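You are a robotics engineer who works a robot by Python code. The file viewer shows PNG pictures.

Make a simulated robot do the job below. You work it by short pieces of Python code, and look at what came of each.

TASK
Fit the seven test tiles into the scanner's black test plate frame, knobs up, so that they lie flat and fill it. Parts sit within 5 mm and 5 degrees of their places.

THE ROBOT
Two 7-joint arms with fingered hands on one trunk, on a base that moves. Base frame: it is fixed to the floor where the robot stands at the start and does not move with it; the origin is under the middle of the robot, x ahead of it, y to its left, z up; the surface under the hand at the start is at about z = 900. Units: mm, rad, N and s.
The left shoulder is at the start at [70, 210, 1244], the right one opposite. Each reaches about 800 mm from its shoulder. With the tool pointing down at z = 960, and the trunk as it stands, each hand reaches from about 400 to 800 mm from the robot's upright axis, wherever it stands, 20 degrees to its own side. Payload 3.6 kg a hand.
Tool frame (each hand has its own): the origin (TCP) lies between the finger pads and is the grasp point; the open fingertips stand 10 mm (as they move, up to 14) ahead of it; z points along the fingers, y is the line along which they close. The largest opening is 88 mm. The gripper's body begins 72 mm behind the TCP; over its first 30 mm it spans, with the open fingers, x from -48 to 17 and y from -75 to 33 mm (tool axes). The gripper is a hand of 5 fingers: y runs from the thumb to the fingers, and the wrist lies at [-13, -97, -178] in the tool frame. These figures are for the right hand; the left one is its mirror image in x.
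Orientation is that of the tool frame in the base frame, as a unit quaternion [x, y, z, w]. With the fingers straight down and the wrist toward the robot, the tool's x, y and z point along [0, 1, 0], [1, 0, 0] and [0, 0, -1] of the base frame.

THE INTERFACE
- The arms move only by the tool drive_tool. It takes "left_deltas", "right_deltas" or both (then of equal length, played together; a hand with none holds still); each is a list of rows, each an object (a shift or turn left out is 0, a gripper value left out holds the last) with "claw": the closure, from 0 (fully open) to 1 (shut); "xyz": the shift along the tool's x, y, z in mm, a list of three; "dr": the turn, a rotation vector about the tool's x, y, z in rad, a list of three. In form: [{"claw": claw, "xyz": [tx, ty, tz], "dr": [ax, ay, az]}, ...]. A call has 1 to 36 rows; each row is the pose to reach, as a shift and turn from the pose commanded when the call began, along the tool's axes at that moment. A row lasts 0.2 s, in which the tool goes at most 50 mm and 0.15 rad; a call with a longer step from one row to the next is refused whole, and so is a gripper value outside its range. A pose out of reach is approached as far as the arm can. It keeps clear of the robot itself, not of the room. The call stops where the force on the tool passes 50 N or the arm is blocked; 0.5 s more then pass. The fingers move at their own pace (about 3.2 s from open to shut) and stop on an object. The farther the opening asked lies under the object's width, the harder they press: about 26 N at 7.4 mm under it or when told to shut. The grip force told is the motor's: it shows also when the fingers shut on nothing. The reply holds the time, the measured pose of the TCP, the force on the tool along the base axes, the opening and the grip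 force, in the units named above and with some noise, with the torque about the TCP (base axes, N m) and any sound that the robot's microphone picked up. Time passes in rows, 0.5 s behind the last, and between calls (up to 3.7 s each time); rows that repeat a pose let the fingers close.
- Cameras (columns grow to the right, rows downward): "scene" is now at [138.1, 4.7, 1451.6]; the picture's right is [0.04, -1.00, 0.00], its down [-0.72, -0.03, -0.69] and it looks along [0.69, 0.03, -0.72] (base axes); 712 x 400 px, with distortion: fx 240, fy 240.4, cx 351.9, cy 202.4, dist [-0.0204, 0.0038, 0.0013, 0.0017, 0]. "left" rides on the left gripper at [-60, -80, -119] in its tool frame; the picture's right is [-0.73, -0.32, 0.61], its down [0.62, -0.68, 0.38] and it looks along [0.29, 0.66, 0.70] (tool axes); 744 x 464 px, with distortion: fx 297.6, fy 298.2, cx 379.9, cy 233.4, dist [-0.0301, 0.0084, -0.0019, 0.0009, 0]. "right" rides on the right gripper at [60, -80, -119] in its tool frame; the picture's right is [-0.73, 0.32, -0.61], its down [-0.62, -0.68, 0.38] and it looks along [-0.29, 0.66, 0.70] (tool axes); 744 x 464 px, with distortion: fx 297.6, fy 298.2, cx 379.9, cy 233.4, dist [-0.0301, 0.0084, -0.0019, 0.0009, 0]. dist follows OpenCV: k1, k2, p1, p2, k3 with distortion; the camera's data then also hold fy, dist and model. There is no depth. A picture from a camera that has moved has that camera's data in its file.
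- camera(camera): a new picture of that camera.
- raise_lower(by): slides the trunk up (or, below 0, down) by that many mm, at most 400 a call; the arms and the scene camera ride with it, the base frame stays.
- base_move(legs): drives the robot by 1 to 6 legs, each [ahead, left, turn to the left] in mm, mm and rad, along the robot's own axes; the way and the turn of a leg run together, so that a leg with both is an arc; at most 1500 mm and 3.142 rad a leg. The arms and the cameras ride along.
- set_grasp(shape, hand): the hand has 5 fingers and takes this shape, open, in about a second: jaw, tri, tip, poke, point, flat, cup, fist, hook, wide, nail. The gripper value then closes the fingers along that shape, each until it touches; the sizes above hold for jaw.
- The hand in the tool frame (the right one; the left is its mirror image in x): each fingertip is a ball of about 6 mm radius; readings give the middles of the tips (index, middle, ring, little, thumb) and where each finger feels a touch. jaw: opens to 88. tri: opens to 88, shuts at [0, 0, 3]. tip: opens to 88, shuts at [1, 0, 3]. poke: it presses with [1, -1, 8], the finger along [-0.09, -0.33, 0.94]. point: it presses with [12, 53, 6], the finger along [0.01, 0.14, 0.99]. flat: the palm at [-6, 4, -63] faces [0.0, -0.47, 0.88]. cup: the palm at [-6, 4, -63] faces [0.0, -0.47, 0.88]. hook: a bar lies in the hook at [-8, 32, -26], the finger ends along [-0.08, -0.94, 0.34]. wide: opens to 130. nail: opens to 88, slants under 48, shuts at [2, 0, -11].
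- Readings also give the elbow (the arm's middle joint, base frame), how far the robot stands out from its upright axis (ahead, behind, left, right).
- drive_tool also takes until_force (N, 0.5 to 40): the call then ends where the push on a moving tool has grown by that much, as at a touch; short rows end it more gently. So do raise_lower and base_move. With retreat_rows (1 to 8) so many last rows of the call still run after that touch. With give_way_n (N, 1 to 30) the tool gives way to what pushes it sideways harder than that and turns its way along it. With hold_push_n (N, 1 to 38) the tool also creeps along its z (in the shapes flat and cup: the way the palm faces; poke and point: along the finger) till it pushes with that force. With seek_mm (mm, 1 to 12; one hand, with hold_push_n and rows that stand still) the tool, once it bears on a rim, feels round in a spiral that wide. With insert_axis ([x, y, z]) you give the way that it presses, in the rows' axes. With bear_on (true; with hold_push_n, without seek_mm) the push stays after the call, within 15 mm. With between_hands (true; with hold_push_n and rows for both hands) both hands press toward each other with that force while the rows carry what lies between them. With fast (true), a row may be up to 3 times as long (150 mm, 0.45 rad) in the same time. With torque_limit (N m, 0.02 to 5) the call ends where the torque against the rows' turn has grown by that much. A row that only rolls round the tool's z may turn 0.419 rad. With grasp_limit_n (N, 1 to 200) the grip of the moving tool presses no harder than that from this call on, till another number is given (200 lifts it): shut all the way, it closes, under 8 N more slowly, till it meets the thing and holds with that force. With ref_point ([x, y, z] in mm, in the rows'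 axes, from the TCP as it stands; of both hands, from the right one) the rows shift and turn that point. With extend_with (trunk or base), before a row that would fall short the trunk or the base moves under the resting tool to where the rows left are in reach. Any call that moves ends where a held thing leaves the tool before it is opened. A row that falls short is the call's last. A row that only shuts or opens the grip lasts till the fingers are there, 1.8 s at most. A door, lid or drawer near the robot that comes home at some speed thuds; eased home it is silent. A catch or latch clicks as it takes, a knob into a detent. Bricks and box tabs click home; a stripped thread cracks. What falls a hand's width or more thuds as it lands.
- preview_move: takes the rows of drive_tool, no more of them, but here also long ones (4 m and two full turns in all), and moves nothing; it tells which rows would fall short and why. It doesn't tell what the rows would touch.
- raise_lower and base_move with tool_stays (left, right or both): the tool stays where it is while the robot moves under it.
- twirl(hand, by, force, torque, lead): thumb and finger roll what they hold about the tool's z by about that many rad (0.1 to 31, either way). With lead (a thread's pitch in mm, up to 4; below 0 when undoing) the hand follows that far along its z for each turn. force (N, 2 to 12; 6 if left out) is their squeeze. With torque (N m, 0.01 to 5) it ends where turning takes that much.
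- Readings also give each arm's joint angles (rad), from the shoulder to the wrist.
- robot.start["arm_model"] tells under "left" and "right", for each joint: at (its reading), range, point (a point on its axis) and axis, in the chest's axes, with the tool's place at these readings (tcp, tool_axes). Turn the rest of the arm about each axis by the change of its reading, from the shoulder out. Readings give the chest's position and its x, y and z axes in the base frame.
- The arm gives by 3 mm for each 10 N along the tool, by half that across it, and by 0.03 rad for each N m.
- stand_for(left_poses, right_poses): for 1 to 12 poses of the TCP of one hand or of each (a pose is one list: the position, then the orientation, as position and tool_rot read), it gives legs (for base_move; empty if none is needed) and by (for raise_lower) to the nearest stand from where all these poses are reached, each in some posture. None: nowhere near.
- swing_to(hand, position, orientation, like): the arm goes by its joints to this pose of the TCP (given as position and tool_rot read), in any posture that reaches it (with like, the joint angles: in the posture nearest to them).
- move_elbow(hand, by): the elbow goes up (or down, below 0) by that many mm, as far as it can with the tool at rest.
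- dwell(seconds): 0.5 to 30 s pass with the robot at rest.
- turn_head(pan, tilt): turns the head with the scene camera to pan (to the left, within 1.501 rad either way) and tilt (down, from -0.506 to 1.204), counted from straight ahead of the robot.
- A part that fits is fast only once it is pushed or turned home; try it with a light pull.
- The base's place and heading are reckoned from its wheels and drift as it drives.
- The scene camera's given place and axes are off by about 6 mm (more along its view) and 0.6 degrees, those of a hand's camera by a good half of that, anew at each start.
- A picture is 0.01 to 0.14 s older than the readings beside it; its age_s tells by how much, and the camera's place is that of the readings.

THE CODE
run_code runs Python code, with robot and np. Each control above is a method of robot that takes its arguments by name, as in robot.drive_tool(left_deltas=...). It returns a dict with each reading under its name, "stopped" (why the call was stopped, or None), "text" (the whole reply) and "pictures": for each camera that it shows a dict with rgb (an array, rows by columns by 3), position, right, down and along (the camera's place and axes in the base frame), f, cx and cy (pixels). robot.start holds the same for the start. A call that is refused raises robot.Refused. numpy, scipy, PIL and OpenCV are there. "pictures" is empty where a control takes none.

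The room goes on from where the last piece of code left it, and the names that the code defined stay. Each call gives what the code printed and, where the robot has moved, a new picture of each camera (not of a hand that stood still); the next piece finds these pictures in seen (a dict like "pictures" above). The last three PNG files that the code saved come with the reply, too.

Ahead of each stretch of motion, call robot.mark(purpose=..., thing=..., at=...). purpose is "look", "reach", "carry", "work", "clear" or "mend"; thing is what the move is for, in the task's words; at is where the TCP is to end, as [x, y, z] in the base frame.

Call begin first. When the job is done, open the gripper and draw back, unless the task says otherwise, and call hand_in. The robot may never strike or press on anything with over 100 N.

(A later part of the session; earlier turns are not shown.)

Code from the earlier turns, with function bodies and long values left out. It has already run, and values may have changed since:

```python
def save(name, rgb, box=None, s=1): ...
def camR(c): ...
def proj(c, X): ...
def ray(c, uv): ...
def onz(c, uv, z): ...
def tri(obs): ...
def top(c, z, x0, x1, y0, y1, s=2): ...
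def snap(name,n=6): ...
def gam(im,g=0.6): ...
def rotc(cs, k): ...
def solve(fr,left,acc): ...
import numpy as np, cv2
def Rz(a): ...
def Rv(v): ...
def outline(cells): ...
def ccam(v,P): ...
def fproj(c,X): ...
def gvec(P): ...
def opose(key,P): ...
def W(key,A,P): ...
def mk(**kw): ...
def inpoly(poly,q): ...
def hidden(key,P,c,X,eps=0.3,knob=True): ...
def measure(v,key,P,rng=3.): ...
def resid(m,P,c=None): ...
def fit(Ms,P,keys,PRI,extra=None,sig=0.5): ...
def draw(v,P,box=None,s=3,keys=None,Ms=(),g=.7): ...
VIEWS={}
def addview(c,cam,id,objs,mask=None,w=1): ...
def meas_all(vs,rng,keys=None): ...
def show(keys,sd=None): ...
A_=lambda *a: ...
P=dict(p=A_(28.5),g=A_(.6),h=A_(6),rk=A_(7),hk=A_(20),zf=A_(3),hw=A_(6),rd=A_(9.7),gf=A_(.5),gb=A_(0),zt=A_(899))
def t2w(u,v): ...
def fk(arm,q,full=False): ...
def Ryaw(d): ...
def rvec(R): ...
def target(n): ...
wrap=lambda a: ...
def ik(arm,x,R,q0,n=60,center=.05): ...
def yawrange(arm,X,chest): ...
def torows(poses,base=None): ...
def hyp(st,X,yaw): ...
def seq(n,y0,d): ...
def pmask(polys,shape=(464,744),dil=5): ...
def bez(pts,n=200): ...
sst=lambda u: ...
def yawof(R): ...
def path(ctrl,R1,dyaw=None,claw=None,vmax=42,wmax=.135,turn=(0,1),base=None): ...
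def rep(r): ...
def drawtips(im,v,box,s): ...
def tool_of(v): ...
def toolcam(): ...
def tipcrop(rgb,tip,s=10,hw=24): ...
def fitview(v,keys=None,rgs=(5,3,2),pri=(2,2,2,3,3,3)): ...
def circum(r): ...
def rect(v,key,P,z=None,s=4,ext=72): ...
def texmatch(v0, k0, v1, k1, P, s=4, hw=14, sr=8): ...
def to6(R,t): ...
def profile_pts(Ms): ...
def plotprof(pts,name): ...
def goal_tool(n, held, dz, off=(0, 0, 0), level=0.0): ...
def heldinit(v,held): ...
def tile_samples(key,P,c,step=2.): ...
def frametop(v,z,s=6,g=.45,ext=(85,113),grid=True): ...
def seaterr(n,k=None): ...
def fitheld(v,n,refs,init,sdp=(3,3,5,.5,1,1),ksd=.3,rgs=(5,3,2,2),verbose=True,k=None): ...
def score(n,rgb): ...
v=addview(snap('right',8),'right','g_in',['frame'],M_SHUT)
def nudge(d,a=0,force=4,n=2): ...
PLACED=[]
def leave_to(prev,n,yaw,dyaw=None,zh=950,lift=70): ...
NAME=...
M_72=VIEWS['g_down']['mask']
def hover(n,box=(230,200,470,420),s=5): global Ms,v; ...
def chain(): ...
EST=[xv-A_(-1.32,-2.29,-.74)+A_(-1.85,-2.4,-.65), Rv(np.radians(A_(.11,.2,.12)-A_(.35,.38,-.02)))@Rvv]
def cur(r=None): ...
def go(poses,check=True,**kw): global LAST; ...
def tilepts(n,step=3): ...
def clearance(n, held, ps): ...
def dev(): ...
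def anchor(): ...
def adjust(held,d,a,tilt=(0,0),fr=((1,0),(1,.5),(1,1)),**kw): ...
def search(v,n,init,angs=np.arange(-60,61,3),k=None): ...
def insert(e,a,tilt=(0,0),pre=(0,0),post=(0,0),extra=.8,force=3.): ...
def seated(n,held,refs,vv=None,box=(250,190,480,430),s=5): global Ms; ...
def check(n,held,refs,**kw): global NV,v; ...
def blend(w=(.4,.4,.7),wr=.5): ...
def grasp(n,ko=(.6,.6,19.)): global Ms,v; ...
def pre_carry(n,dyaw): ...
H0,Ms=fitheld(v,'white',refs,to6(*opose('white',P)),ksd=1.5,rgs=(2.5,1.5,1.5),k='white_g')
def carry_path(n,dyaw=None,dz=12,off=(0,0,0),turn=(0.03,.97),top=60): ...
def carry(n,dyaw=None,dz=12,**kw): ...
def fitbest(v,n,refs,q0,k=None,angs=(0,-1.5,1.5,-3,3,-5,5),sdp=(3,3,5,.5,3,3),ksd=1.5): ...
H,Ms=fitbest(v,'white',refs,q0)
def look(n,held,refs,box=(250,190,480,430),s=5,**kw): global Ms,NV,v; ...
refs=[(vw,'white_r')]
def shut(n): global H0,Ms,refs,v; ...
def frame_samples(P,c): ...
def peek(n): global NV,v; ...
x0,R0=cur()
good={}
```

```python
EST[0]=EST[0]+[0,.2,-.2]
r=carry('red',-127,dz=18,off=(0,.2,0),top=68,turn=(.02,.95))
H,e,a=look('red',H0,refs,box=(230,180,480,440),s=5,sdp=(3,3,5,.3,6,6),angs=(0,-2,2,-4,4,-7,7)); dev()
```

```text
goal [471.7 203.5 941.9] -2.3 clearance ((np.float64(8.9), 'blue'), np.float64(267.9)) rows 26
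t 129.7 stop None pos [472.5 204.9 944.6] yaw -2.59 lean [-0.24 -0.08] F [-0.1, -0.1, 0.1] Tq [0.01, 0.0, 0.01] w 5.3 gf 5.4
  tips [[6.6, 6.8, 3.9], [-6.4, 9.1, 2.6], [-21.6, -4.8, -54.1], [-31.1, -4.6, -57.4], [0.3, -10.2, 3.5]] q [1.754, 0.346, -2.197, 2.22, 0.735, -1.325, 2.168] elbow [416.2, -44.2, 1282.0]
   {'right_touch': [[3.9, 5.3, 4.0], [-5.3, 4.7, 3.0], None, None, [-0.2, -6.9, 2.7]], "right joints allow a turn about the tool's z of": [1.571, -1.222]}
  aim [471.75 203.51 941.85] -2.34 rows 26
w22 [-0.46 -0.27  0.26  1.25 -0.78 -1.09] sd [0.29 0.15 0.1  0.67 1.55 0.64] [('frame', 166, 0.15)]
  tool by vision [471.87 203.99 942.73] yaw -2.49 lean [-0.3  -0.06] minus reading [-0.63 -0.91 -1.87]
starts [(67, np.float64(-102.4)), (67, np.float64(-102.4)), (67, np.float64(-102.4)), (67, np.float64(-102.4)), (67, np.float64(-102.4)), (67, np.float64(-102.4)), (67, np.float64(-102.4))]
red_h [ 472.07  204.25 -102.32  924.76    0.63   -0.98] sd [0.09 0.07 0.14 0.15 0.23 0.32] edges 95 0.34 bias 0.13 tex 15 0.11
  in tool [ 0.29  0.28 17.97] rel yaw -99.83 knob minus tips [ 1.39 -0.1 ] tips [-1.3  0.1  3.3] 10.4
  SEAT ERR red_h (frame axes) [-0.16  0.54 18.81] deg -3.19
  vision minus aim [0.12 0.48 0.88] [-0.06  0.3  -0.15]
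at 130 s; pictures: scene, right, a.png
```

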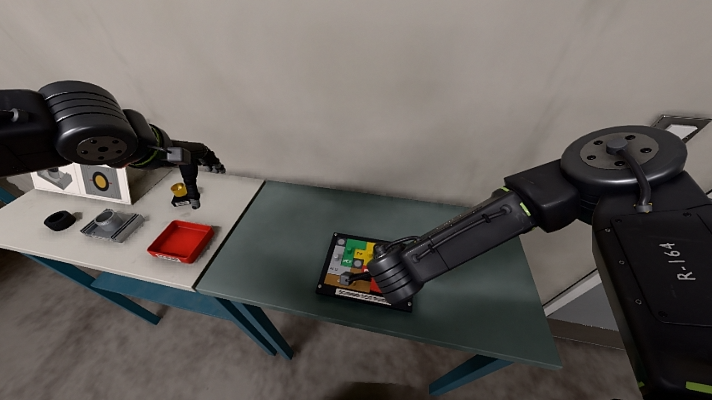

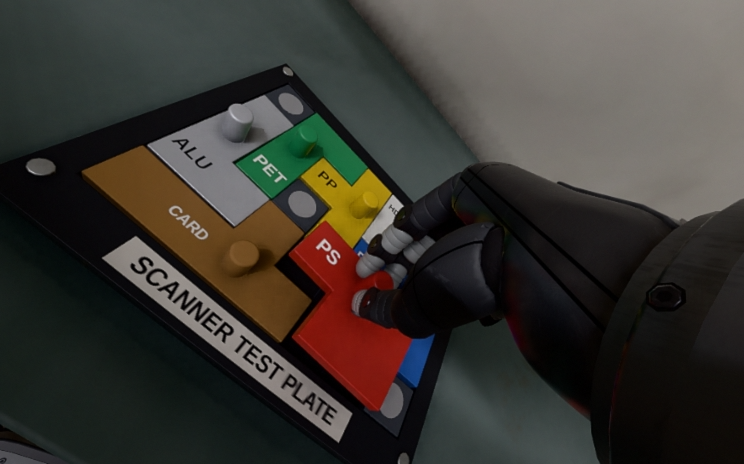

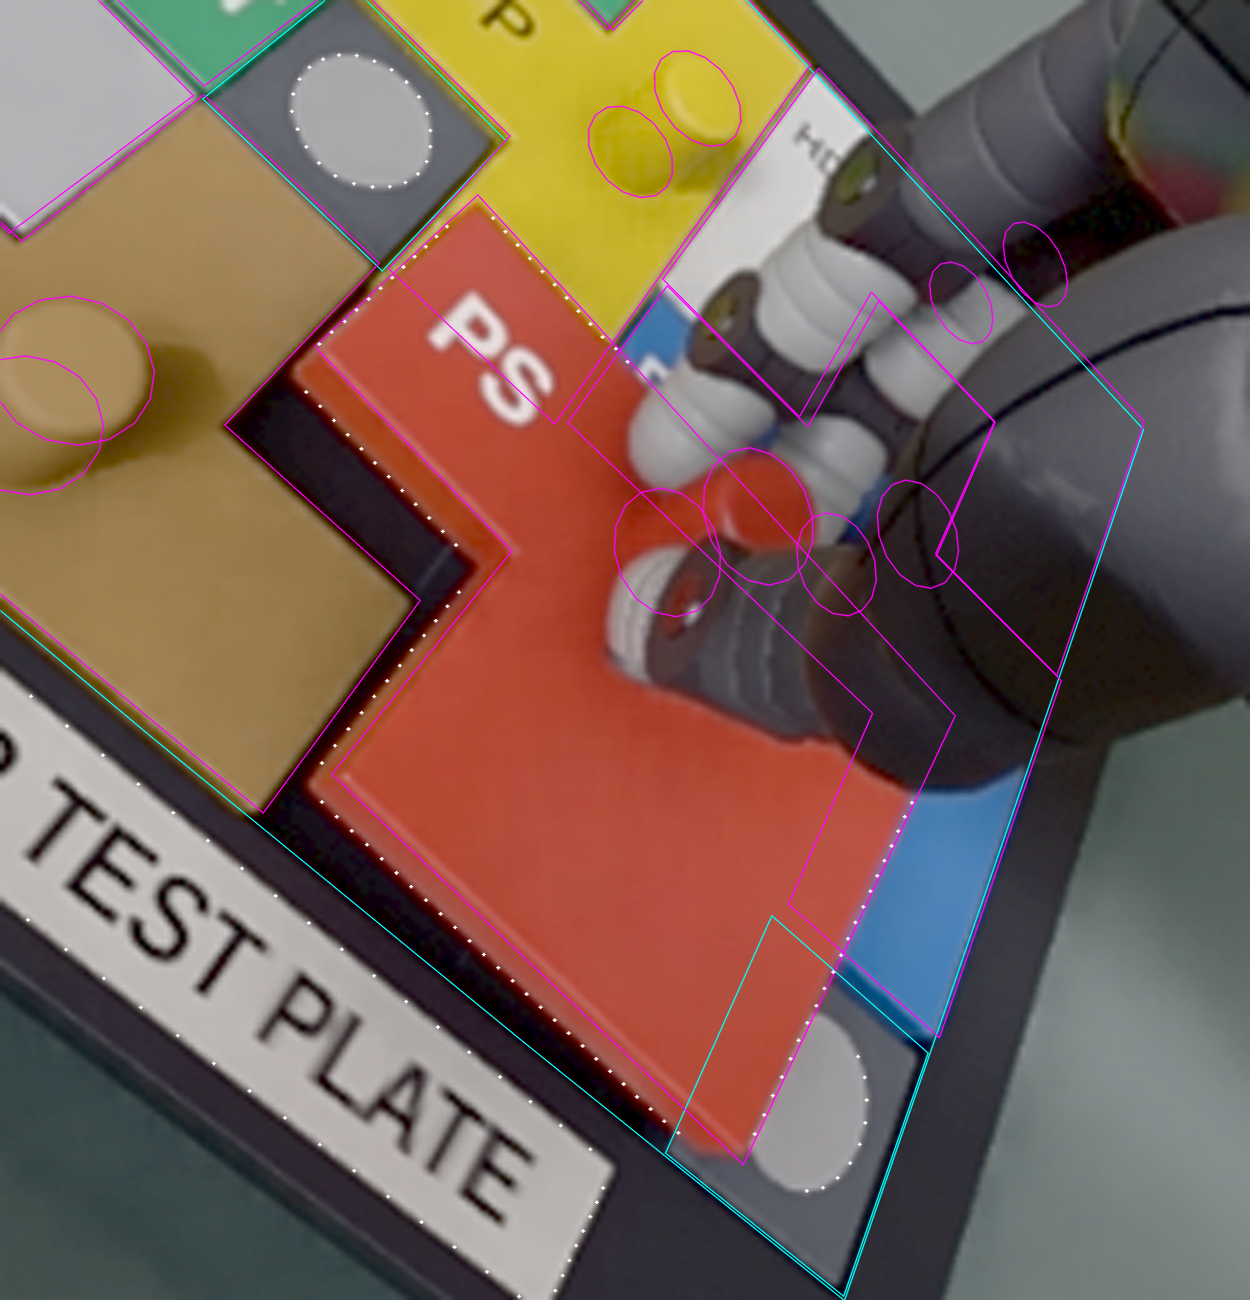

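```python
r=adjust(H,(.2,-.3,-8.2),3.2,tilt=(-.6,1.),fr=((.3,.4),(.75,.85),(1,1)))
BX=dict(box=(230,180,480,440),s=5)
H,e,a=look('red',H,refs,sdp=(3,3,5,.3,3,3),**BX); dev()
```

```text
t 130.8 stop None pos [472.5 205.4 934.5] yaw 0.81 lean [-1.21 -0.58] F [1.2, 0.1, 0.1] Tq [0.04, 0.0, 0.03] w 4.8 gf 5.1
  tips [[8.2, 6.9, 4.6], [-6.4, 9.1, 2.6], [-21.6, -4.8, -54.1], [-31.1, -4.6, -57.4], [0.4, -10.1, 2.6]] q [1.745, 0.353, -2.217, 2.206, 0.714, -1.272, 2.114] elbow [417.6, -47.5, 1280.5]
   {'right_touch': [[4.8, 4.6, 4.0], [-5.2, 6.0, 2.9], None, None, [-0.1, -5.4, 2.1]], "right joints allow a turn about the tool's z of": [1.745, -1.222]}
  aim [472.22 203.36 933.66] 0.86 rows 3
w23 [ 0.55 -0.7   0.31 -0.43  1.81 -0.6 ] sd [0.25 0.16 0.09 0.71 1.43 0.62] [('frame', 167, 0.15)]
  tool by vision [472.14 203.63 934.01] yaw 0.8 lean [-1.33 -0.65] minus reading [-0.36 -1.77 -0.49]
starts [(71, np.float64(-93.9)), (71, np.float64(-93.9)), (71, np.float64(-93.9)), (71, np.float64(-93.9)), (71, np.float64(-93.9)), (31, np.float64(-96.0)), (13, np.float64(-97.3))]
red_h [472.11 203.82 -93.97 915.99   0.02   0.68] sd [0.09 0.07 0.13 0.17 0.2  0.33] edges 94 0.22 bias -0.03 tex 15 0.09
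  in tool [ 0.39  0.39 18.01] rel yaw -94.77 knob minus tips [ 0.45 -0.26] tips [-0.2  0.5  3.3] 10.6
  SEAT ERR red_h (frame axes) [-0.05  0.12 10.04] deg 5.16
  vision minus aim [-0.08  0.27  0.36] [-0.02  0.35 -0.06]
at 131 s; pictures: scene, right, a.png
```

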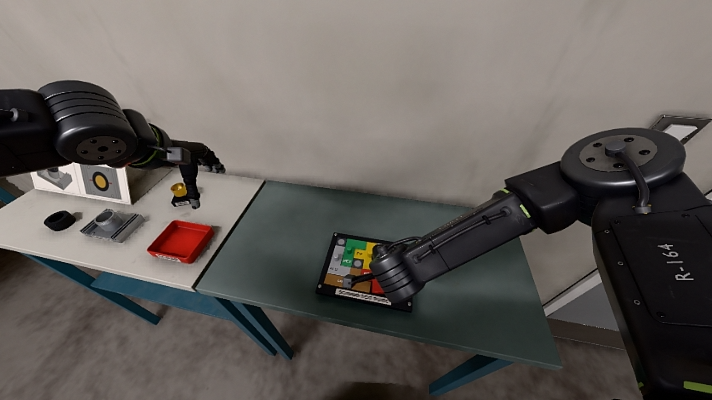

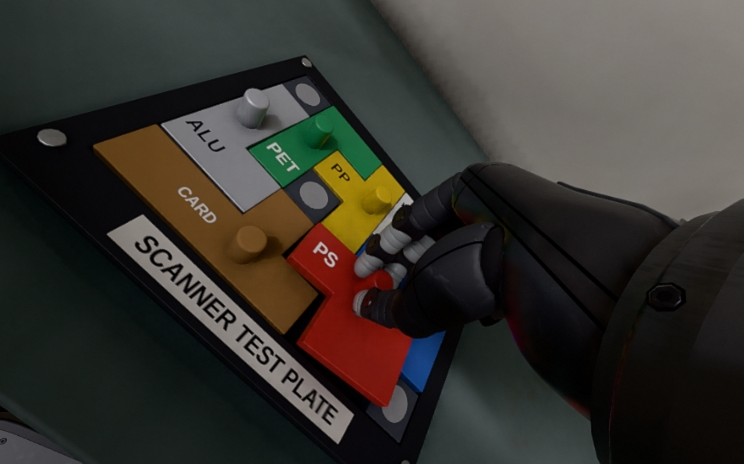

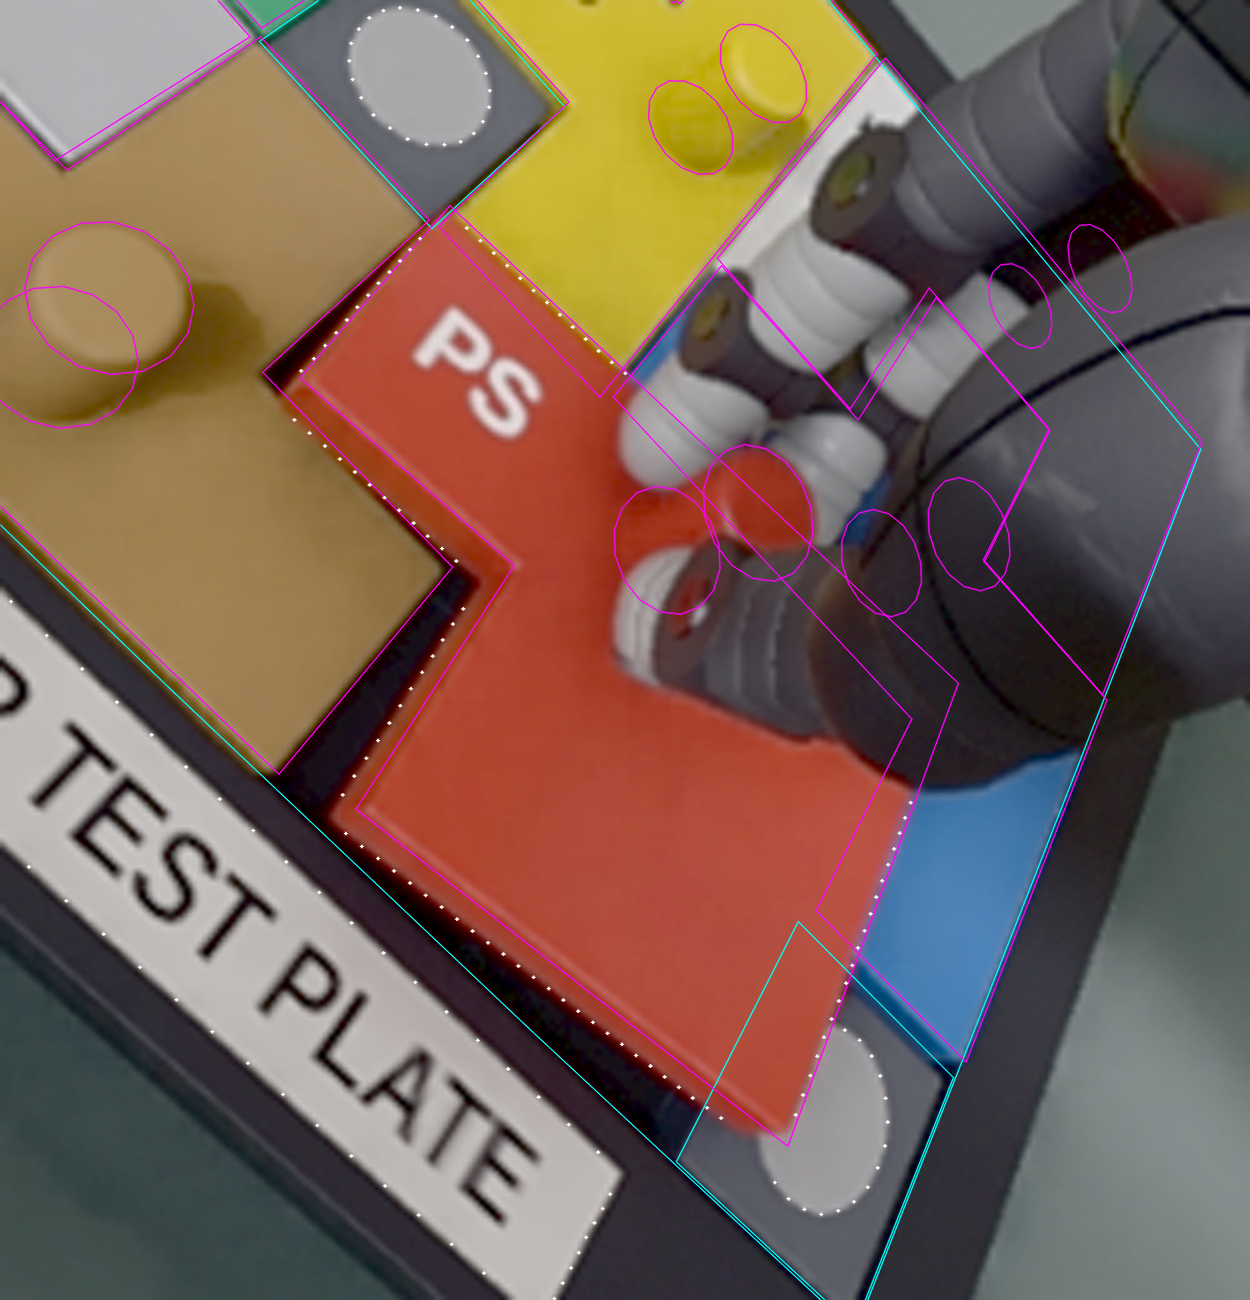

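```python
for i in range(2):
    LAST=robot.dwell(seconds=0.7); print(LAST['right_grip_force'],LAST['right_fingertips'])
    H,e,a=look('red',H,refs,sdp=(3,3,5,.3,3,3),angs=(0,-3,3),**BX)
```

```text
4.9 [[8.2, 6.9, 4.6], [-6.4, 9.1, 2.6], [-21.6, -4.8, -54.1], [-31.1, -4.6, -57.4], [0.4, -10.1, 2.6]]
w24 [ 0.53 -0.4   0.4   0.42  1.05 -1.39] sd [0.25 0.16 0.09 0.7  1.44 0.63] [('frame', 164, 0.14)]
  tool by vision [472.1  203.48 934.17] yaw 0.92 lean [-1.34 -0.61] minus reading [-0.4  -1.82 -0.63]
starts [(72, np.float64(-94.2)), (72, np.float64(-94.2)), (72, np.float64(-94.2))]
red_h [471.72 203.68 -94.23 916.24  -0.1    2.12] sd [0.09 0.07 0.12 0.16 0.2  0.33] edges 94 0.22 bias -0.03 tex 15 0.1
  in tool [ 0.39  0.05 17.93] rel yaw -95.15 knob minus tips [ 0.49 -0.23] tips [-0.2  0.5  3.3] 10.6
  SEAT ERR red_h (frame axes) [-0.42 -0.08 10.29] deg 4.9
5.4 [[8.2, 6.9, 4.6], [-6.4, 9.1, 2.6], [-21.6, -4.8, -54.1], [-31.1, -4.6, -57.4], [0.4, -10.1, 2.6]]
w25 [ 0.54 -0.42  0.41  0.53  1.17 -1.26] sd [0.25 0.16 0.09 0.7  1.44 0.63] [('frame', 164, 0.14)]
  tool by vision [472.14 203.49 934.19] yaw 0.92 lean [-1.33 -0.6 ] minus reading [-0.36 -1.81 -0.61]
starts [(71, np.float64(-94.2)), (71, np.float64(-94.2)), (71, np.float64(-94.2))]
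red_h [471.78 203.7  -94.3  916.29  -0.11   2.01] sd [0.09 0.07 0.12 0.16 0.2  0.33] edges 94 0.23 bias -0.02 tex 15 0.1
  in tool [ 0.4   0.06 17.9 ] rel yaw -95.21 knob minus tips [ 0.51 -0.25] tips [-0.2  0.5  3.3] 10.6
  SEAT ERR red_h (frame axes) [-0.37 -0.05 10.34] deg 4.83
at 132 s; pictures: scene, a.png
```

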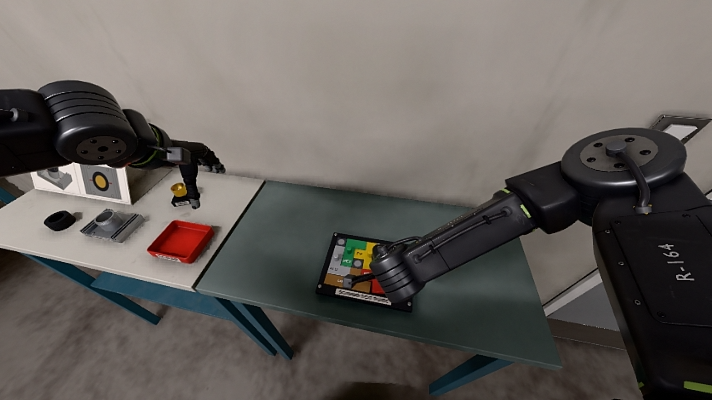

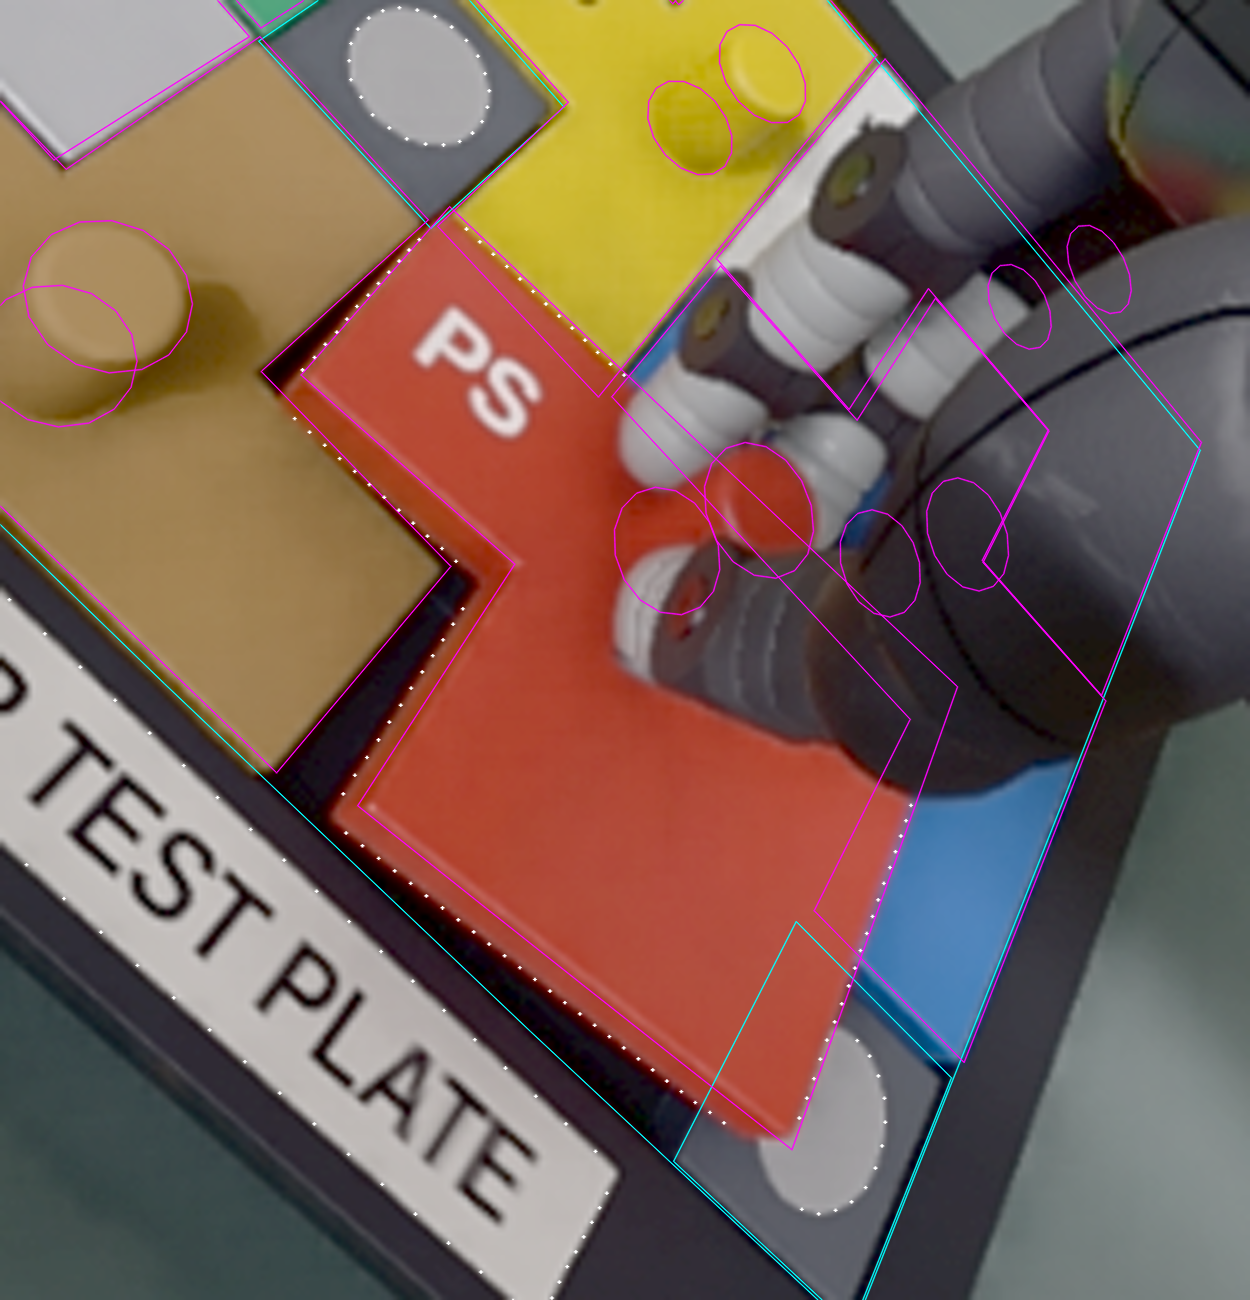

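```python
r=adjust(H,(.35,.2,-.9),-4.85,tilt=(0,-1.3),fr=((.5,.6),(1,1)))
H,e,a=look('red',H,refs,sdp=(3,3,5,.3,3,3),**BX); dev()
if abs(a)<1.2 and np.hypot(e[0],e[1])<1.3:
    save('c.png',draw(v,P,BX['box'],5,Ms=Ms,g=.5))
    r=insert(A_(e[0]*.7,e[1]*.7,e[2]),a,pre=(0,.15),post=(0,.15),extra=.6)
    P['red_in']=target('red'); peek('red'); save('a.png',draw(v,P,BX['box'],5,g=.5))
```

```text
t 133.0 stop None pos [472.3 205.  934. ] yaw -3.89 lean [ 0.15 -0.49] F [0.2, -0.1, 0.3] Tq [0.0, 0.01, -0.02] w 4.5 gf 4.8
  tips [[8.2, 6.9, 4.6], [-6.4, 9.1, 2.6], [-21.6, -4.8, -54.1], [-31.1, -4.6, -57.4], [0.8, -10.1, 2.9]] q [1.74, 0.316, -2.224, 2.201, 0.723, -1.333, 2.211] elbow [421.2, -38.7, 1281.5]
   {'right_touch': [[5.3, 5.2, 4.6], [-4.3, 6.3, 3.3], None, None, [1.6, -4.6, 2.4]], "right joints allow a turn about the tool's z of": [1.571, -1.222]}
  aim [472.18 203.5  932.76] -4.0 rows 2
w26 [ 0.1  -0.17 -0.85  2.52 -1.28 -2.91] sd [0.25 0.13 0.08 0.61 1.4  0.55] [('frame', 172, 0.14)]
  tool by vision [471.93 203.25 933.47] yaw -3.73 lean [-0.03 -0.58] minus reading [-0.37 -1.75 -0.53]
starts [(75, np.float64(-101.3)), (75, np.float64(-101.3)), (75, np.float64(-101.3)), (75, np.float64(-101.3)), (75, np.float64(-101.3)), (75, np.float64(-101.3)), (75, np.float64(-101.3))]
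red_h [ 472.25  203.73 -101.3   915.44   -0.13   -0.03] sd [0.09 0.07 0.13 0.16 0.23 0.32] edges 95 0.29 bias 0.07 tex 15 0.11
  in tool [ 0.69  0.28 18.02] rel yaw -97.57 knob minus tips [ 0.81 -0.19] tips [-0.2  0.5  3.4] 10.6
  SEAT ERR red_h (frame axes) [0.1  0.05 9.48] deg -2.17
  vision minus aim [-0.25 -0.26  0.71] [0.02 0.3  0.27]
at 133 s; pictures: scene, right, a.png
```

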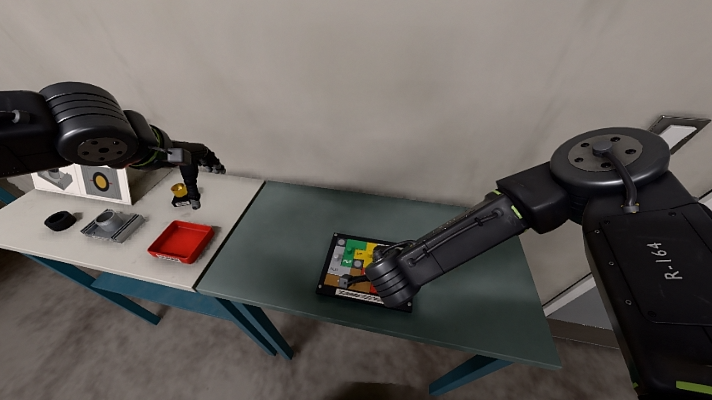

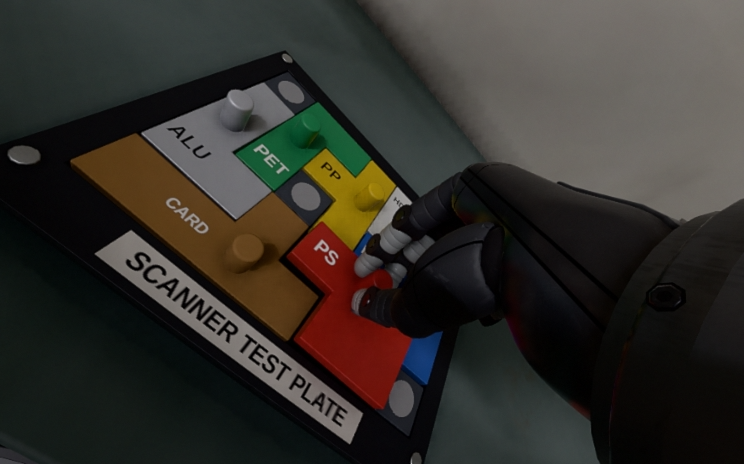

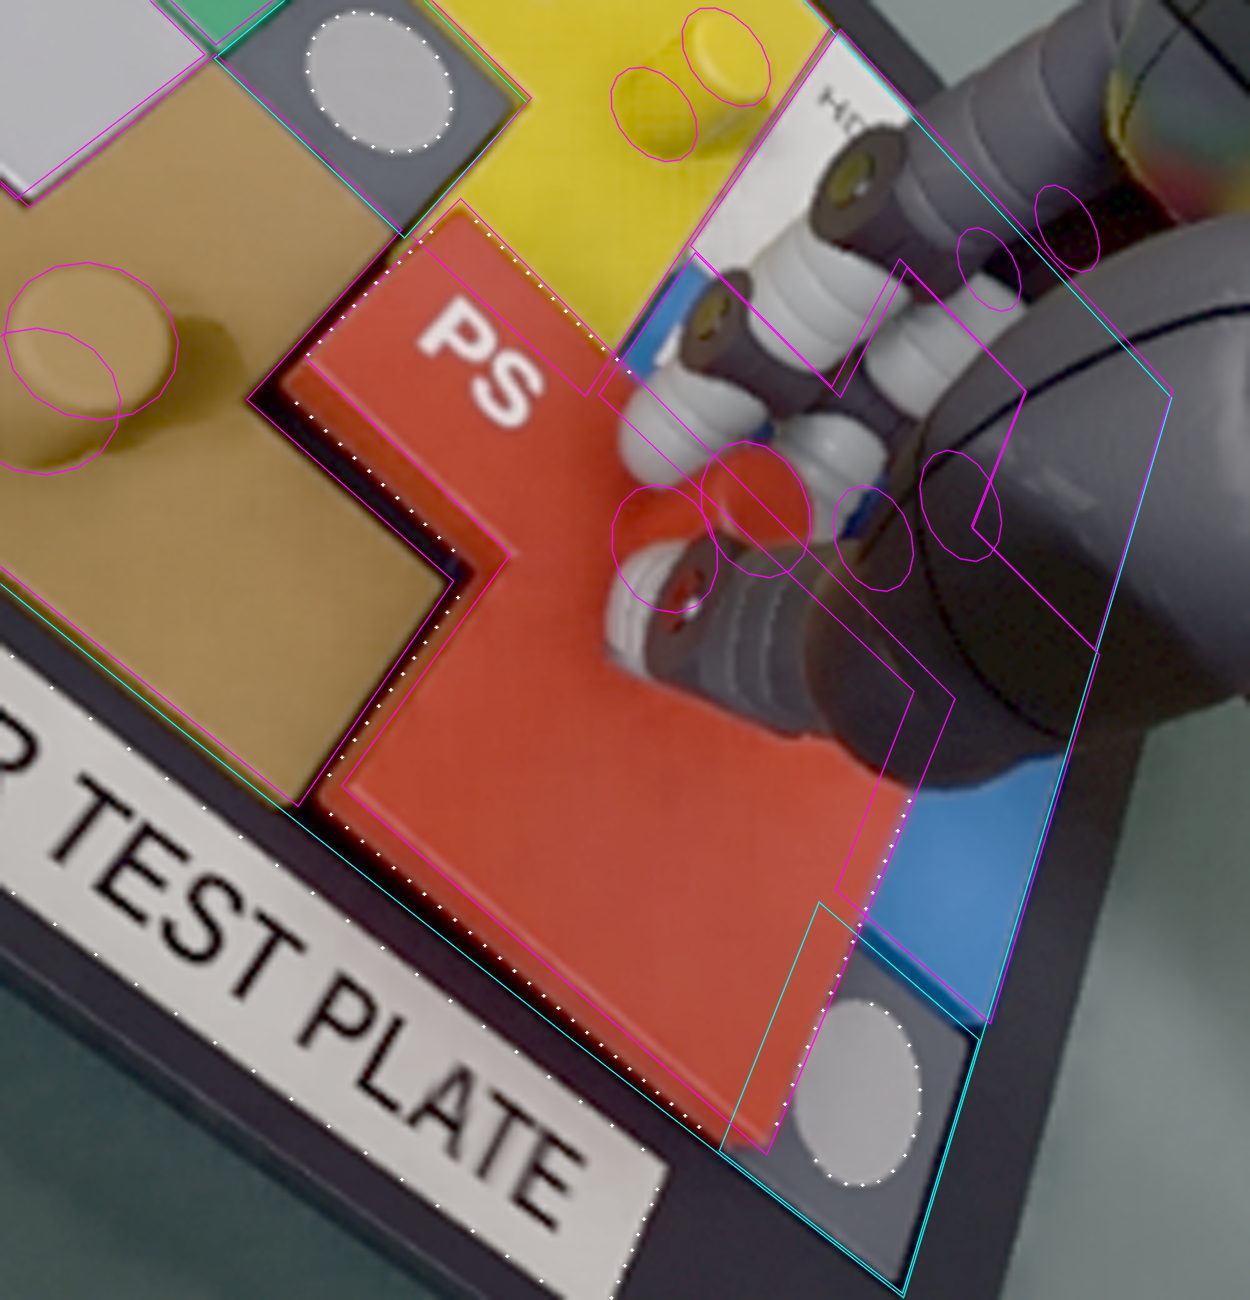

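```python
r=insert(A_(.1,.1,9.4),-2.2,pre=(0,.15),post=(0,.15),extra=.6)
P['red_in']=target('red'); peek('red'); save('a.png',draw(v,P,BX['box'],5,g=.5))
```

```text
t 135.1 stop None pos [471.2 205.3 927. ] yaw -1.94 lean [-0.01 -0.65] F [-0.5, -0.2, 0.2] Tq [-0.02, 0.02, 0.01] w 4.5 gf 5.2
  tips [[8.2, 6.9, 4.6], [-6.4, 9.1, 2.6], [-21.6, -4.8, -54.1], [-31.1, -4.6, -57.4], [0.8, -10.1, 2.9]] q [1.726, 0.309, -2.253, 2.189, 0.682, -1.304, 2.204] elbow [419.5, -33.7, 1274.0]
   {'right_touch': [[4.8, 4.6, 2.9], [-5.0, 6.3, 2.6], None, None, [0.8, -4.8, 2.7]], "right joints allow a turn about the tool's z of": [1.571, -1.222]}
  aim [472.1  203.55 922.76] -1.8 rows 9
  went down 7.0 of 9.4
w27 [ 1.2   0.64  0.51  0.48 -0.01 -1.29] sd [0.22 0.12 0.07 0.58 1.3  0.52] [('frame', 179, 0.14)]
  tool by vision [471.61 203.2  924.44] yaw -1.93 lean [-0.06 -0.68] minus reading [ 0.41 -2.1  -2.56]
  vision minus aim [-0.5  -0.35  1.68] [-0.09  0.35 -0.13]
at 135 s; pictures: scene, right, b.png, a.png
```

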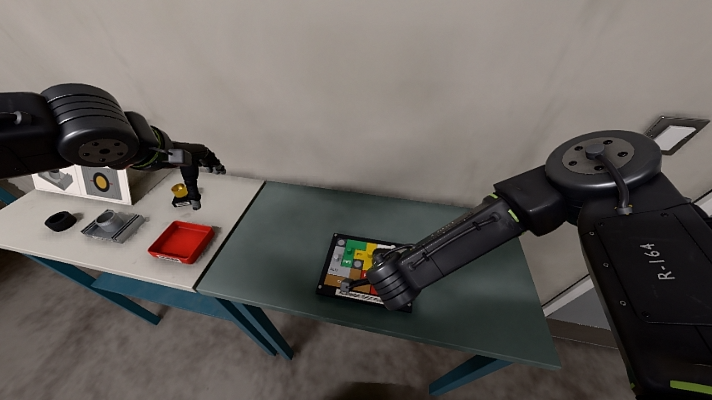

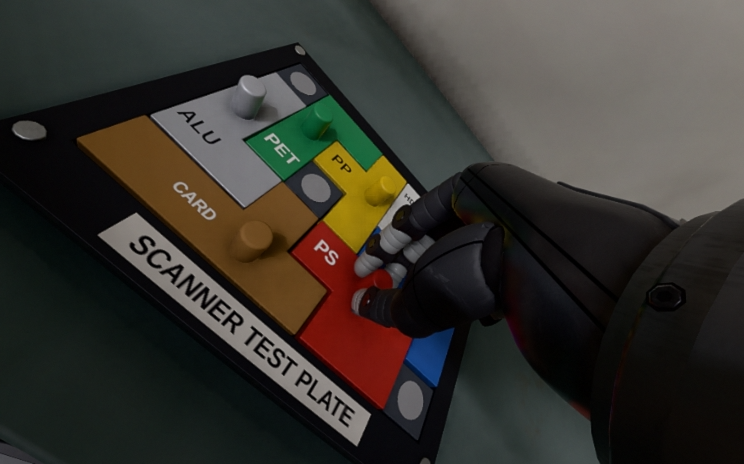

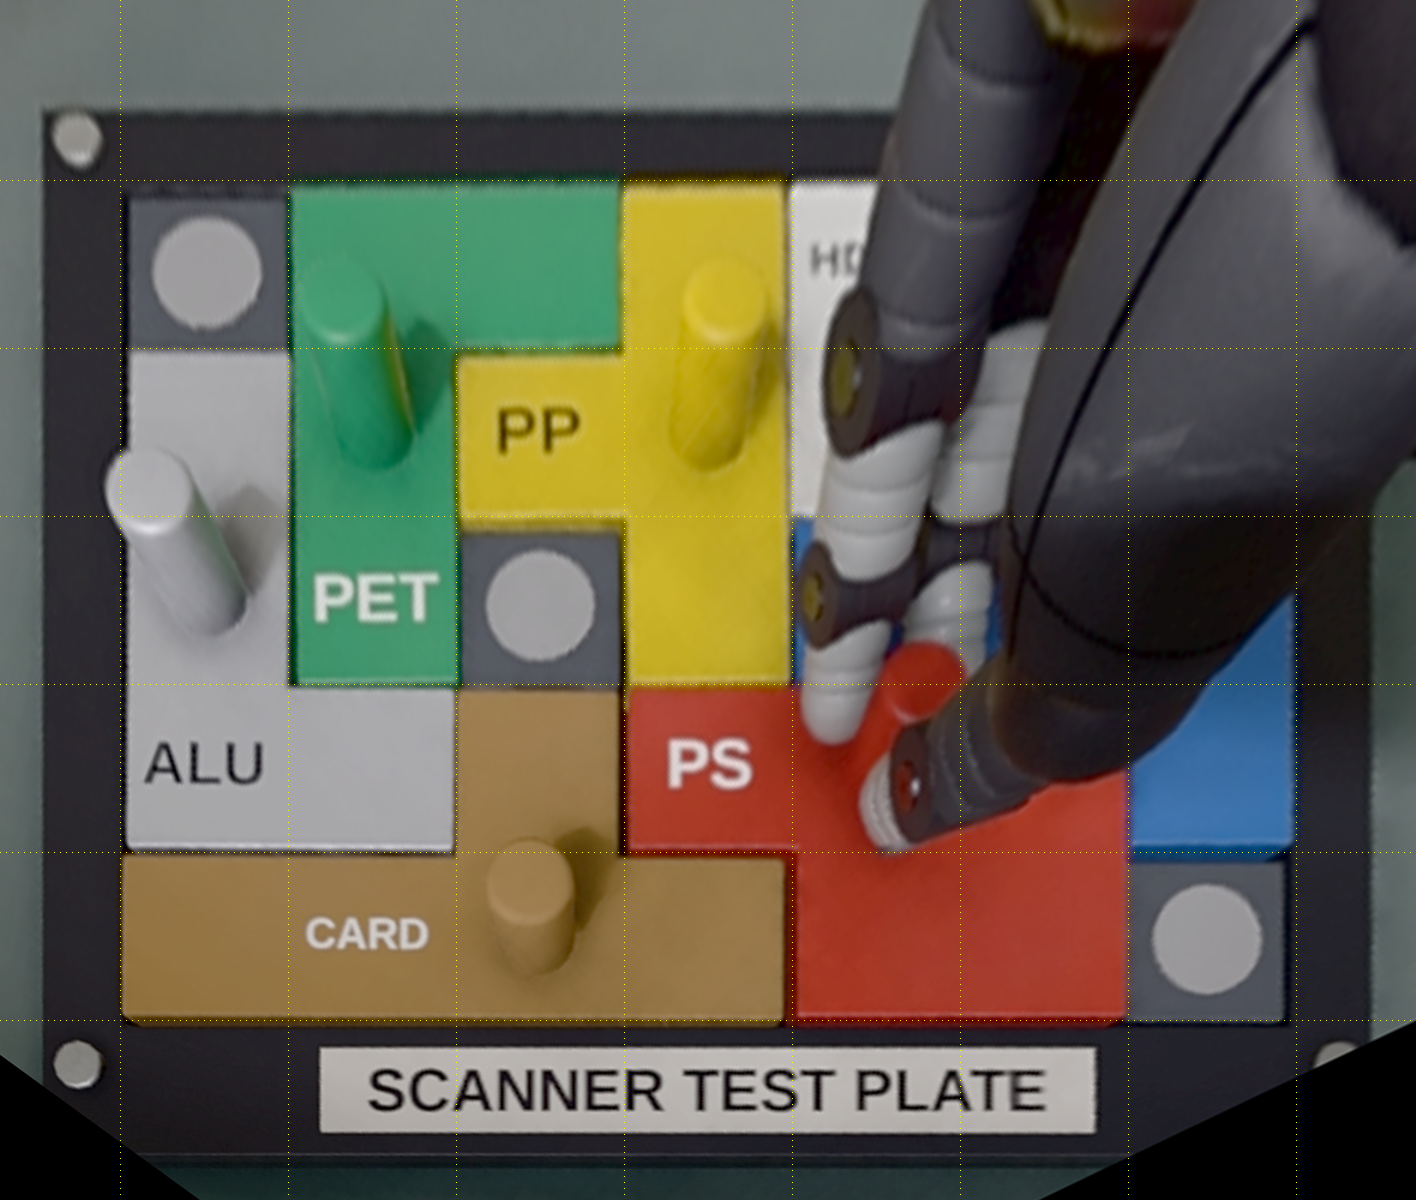

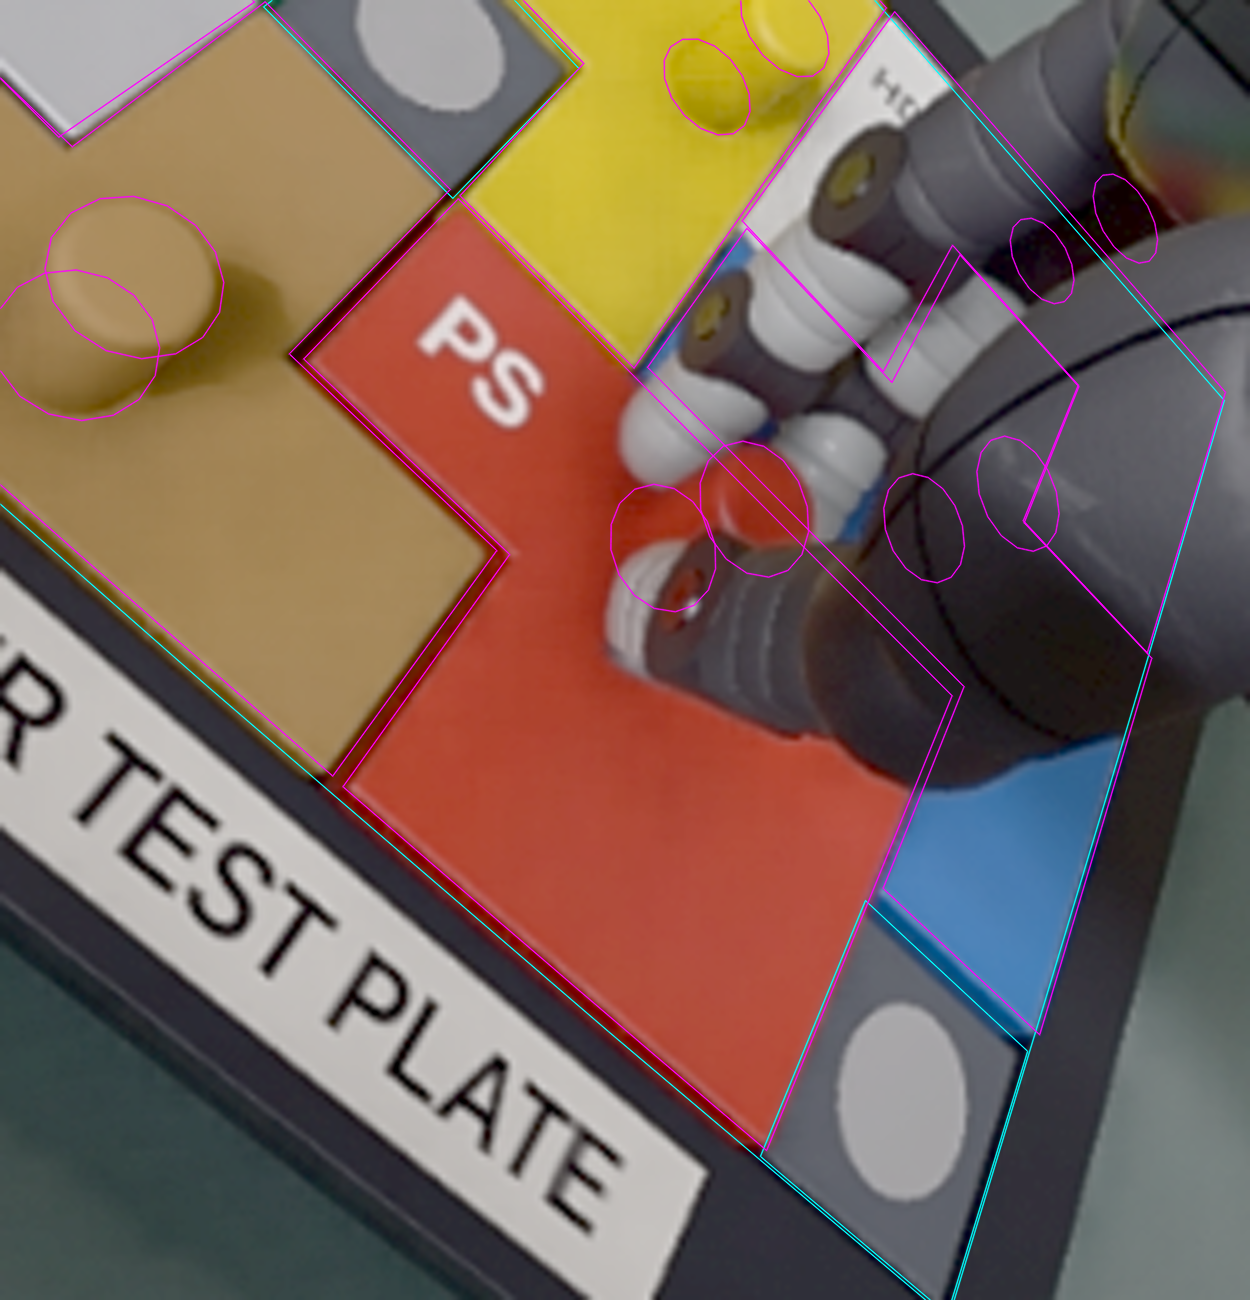

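```python
x0,R0=cur(); X=A_(455,110,1060)
robot.mark(purpose='clear',thing=NAME['red'],at=list(X))
go([(x0,R0,.74)],check=False); PLACED.append('red')
up=[(x0+[0,0,6],R0,.74),(x0+[0,0,20],R0,.74)]
ps=path([x0+[0,0,85],X],Ryaw(0),claw=0.,base=up[-1][:2],vmax=36)[1:]
ps[0]=(*ps[0][:2],.74)
r=go(up+ps)
MO=VIEWS['right1']['mask']|M_72
v=addview(snap('right',10),'right','fin',['frame']+[q+'_in' for q in PLACED],MO); v['r']=LAST
fitview(v,['frame'],rgs=(5,3,2))
save('b.png',frametop(v,8,s=6,ext=(100,118),g=.6))
save('a.png',draw(v,P,(0,110,340,370),4,g=.6))
c=snap('scene',8); save('c.png',gam(c['rgb'],.7),(280,200,460,340),6)
```

```text
t 136.8 stop None pos [471.2 205.4 927.1] yaw -1.94 lean [ 0.07 -0.57] F [-0.3, 0.5, -1.0] Tq [-0.02, -0.02, 0.0] w 20.5 gf 0.1
  tips [[6.3, 18.4, 3.4], [-6.8, 17.0, 2.7], [-21.0, -6.0, -47.3], [-30.3, -7.2, -52.1], [0.2, -18.1, 3.1]] q [1.726, 0.309, -2.251, 2.189, 0.682, -1.304, 2.204] elbow [419.5, -33.7, 1274.0]
   {'left_mean force': [-0.03, 0.03, -0.02], 'right_mean force': [0.03, 0.03, -0.08], "right joints allow a turn about the tool's z of": [1.571, -1.222]}
  aim [472.1  203.55 922.76] -1.8 rows 1
t 139.1 stop None pos [ 455.2  111.8 1064. ] yaw -0.24 lean [-0.32  0.  ] F [0.1, 0.5, 0.6] Tq [-0.01, -0.01, 0.0] w 86.9 gf 0.2
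  tips [[8.0, 49.5, 1.7], [-7.5, 49.1, 4.2], [-21.0, -6.0, -47.3], [-30.3, -7.2, -52.1], [-0.1, -50.9, 0.6]] q [2.211, 0.778, -2.244, 2.515, 0.995, -1.196, 1.848] elbow [323.6, -162.2, 1371.7]
   {"right joints allow a turn about the tool's z of": [1.92, -0.873]}
  aim [ 455.  110. 1060.] -0.0 rows 8
fin [ 0.25  0.04 -0.79  2.45 -0.29 -1.55] sd [0.4  0.46 0.31 1.23 1.57 1.  ] [('frame', 187, 0.15)]
  tool by vision [ 454.78  109.96 1062.28] yaw -0.26 lean [-0.36 -0.06] minus reading [-0.42 -1.84 -1.72]
at 139 s; pictures: scene, right, b.png, a.png, c.png
```

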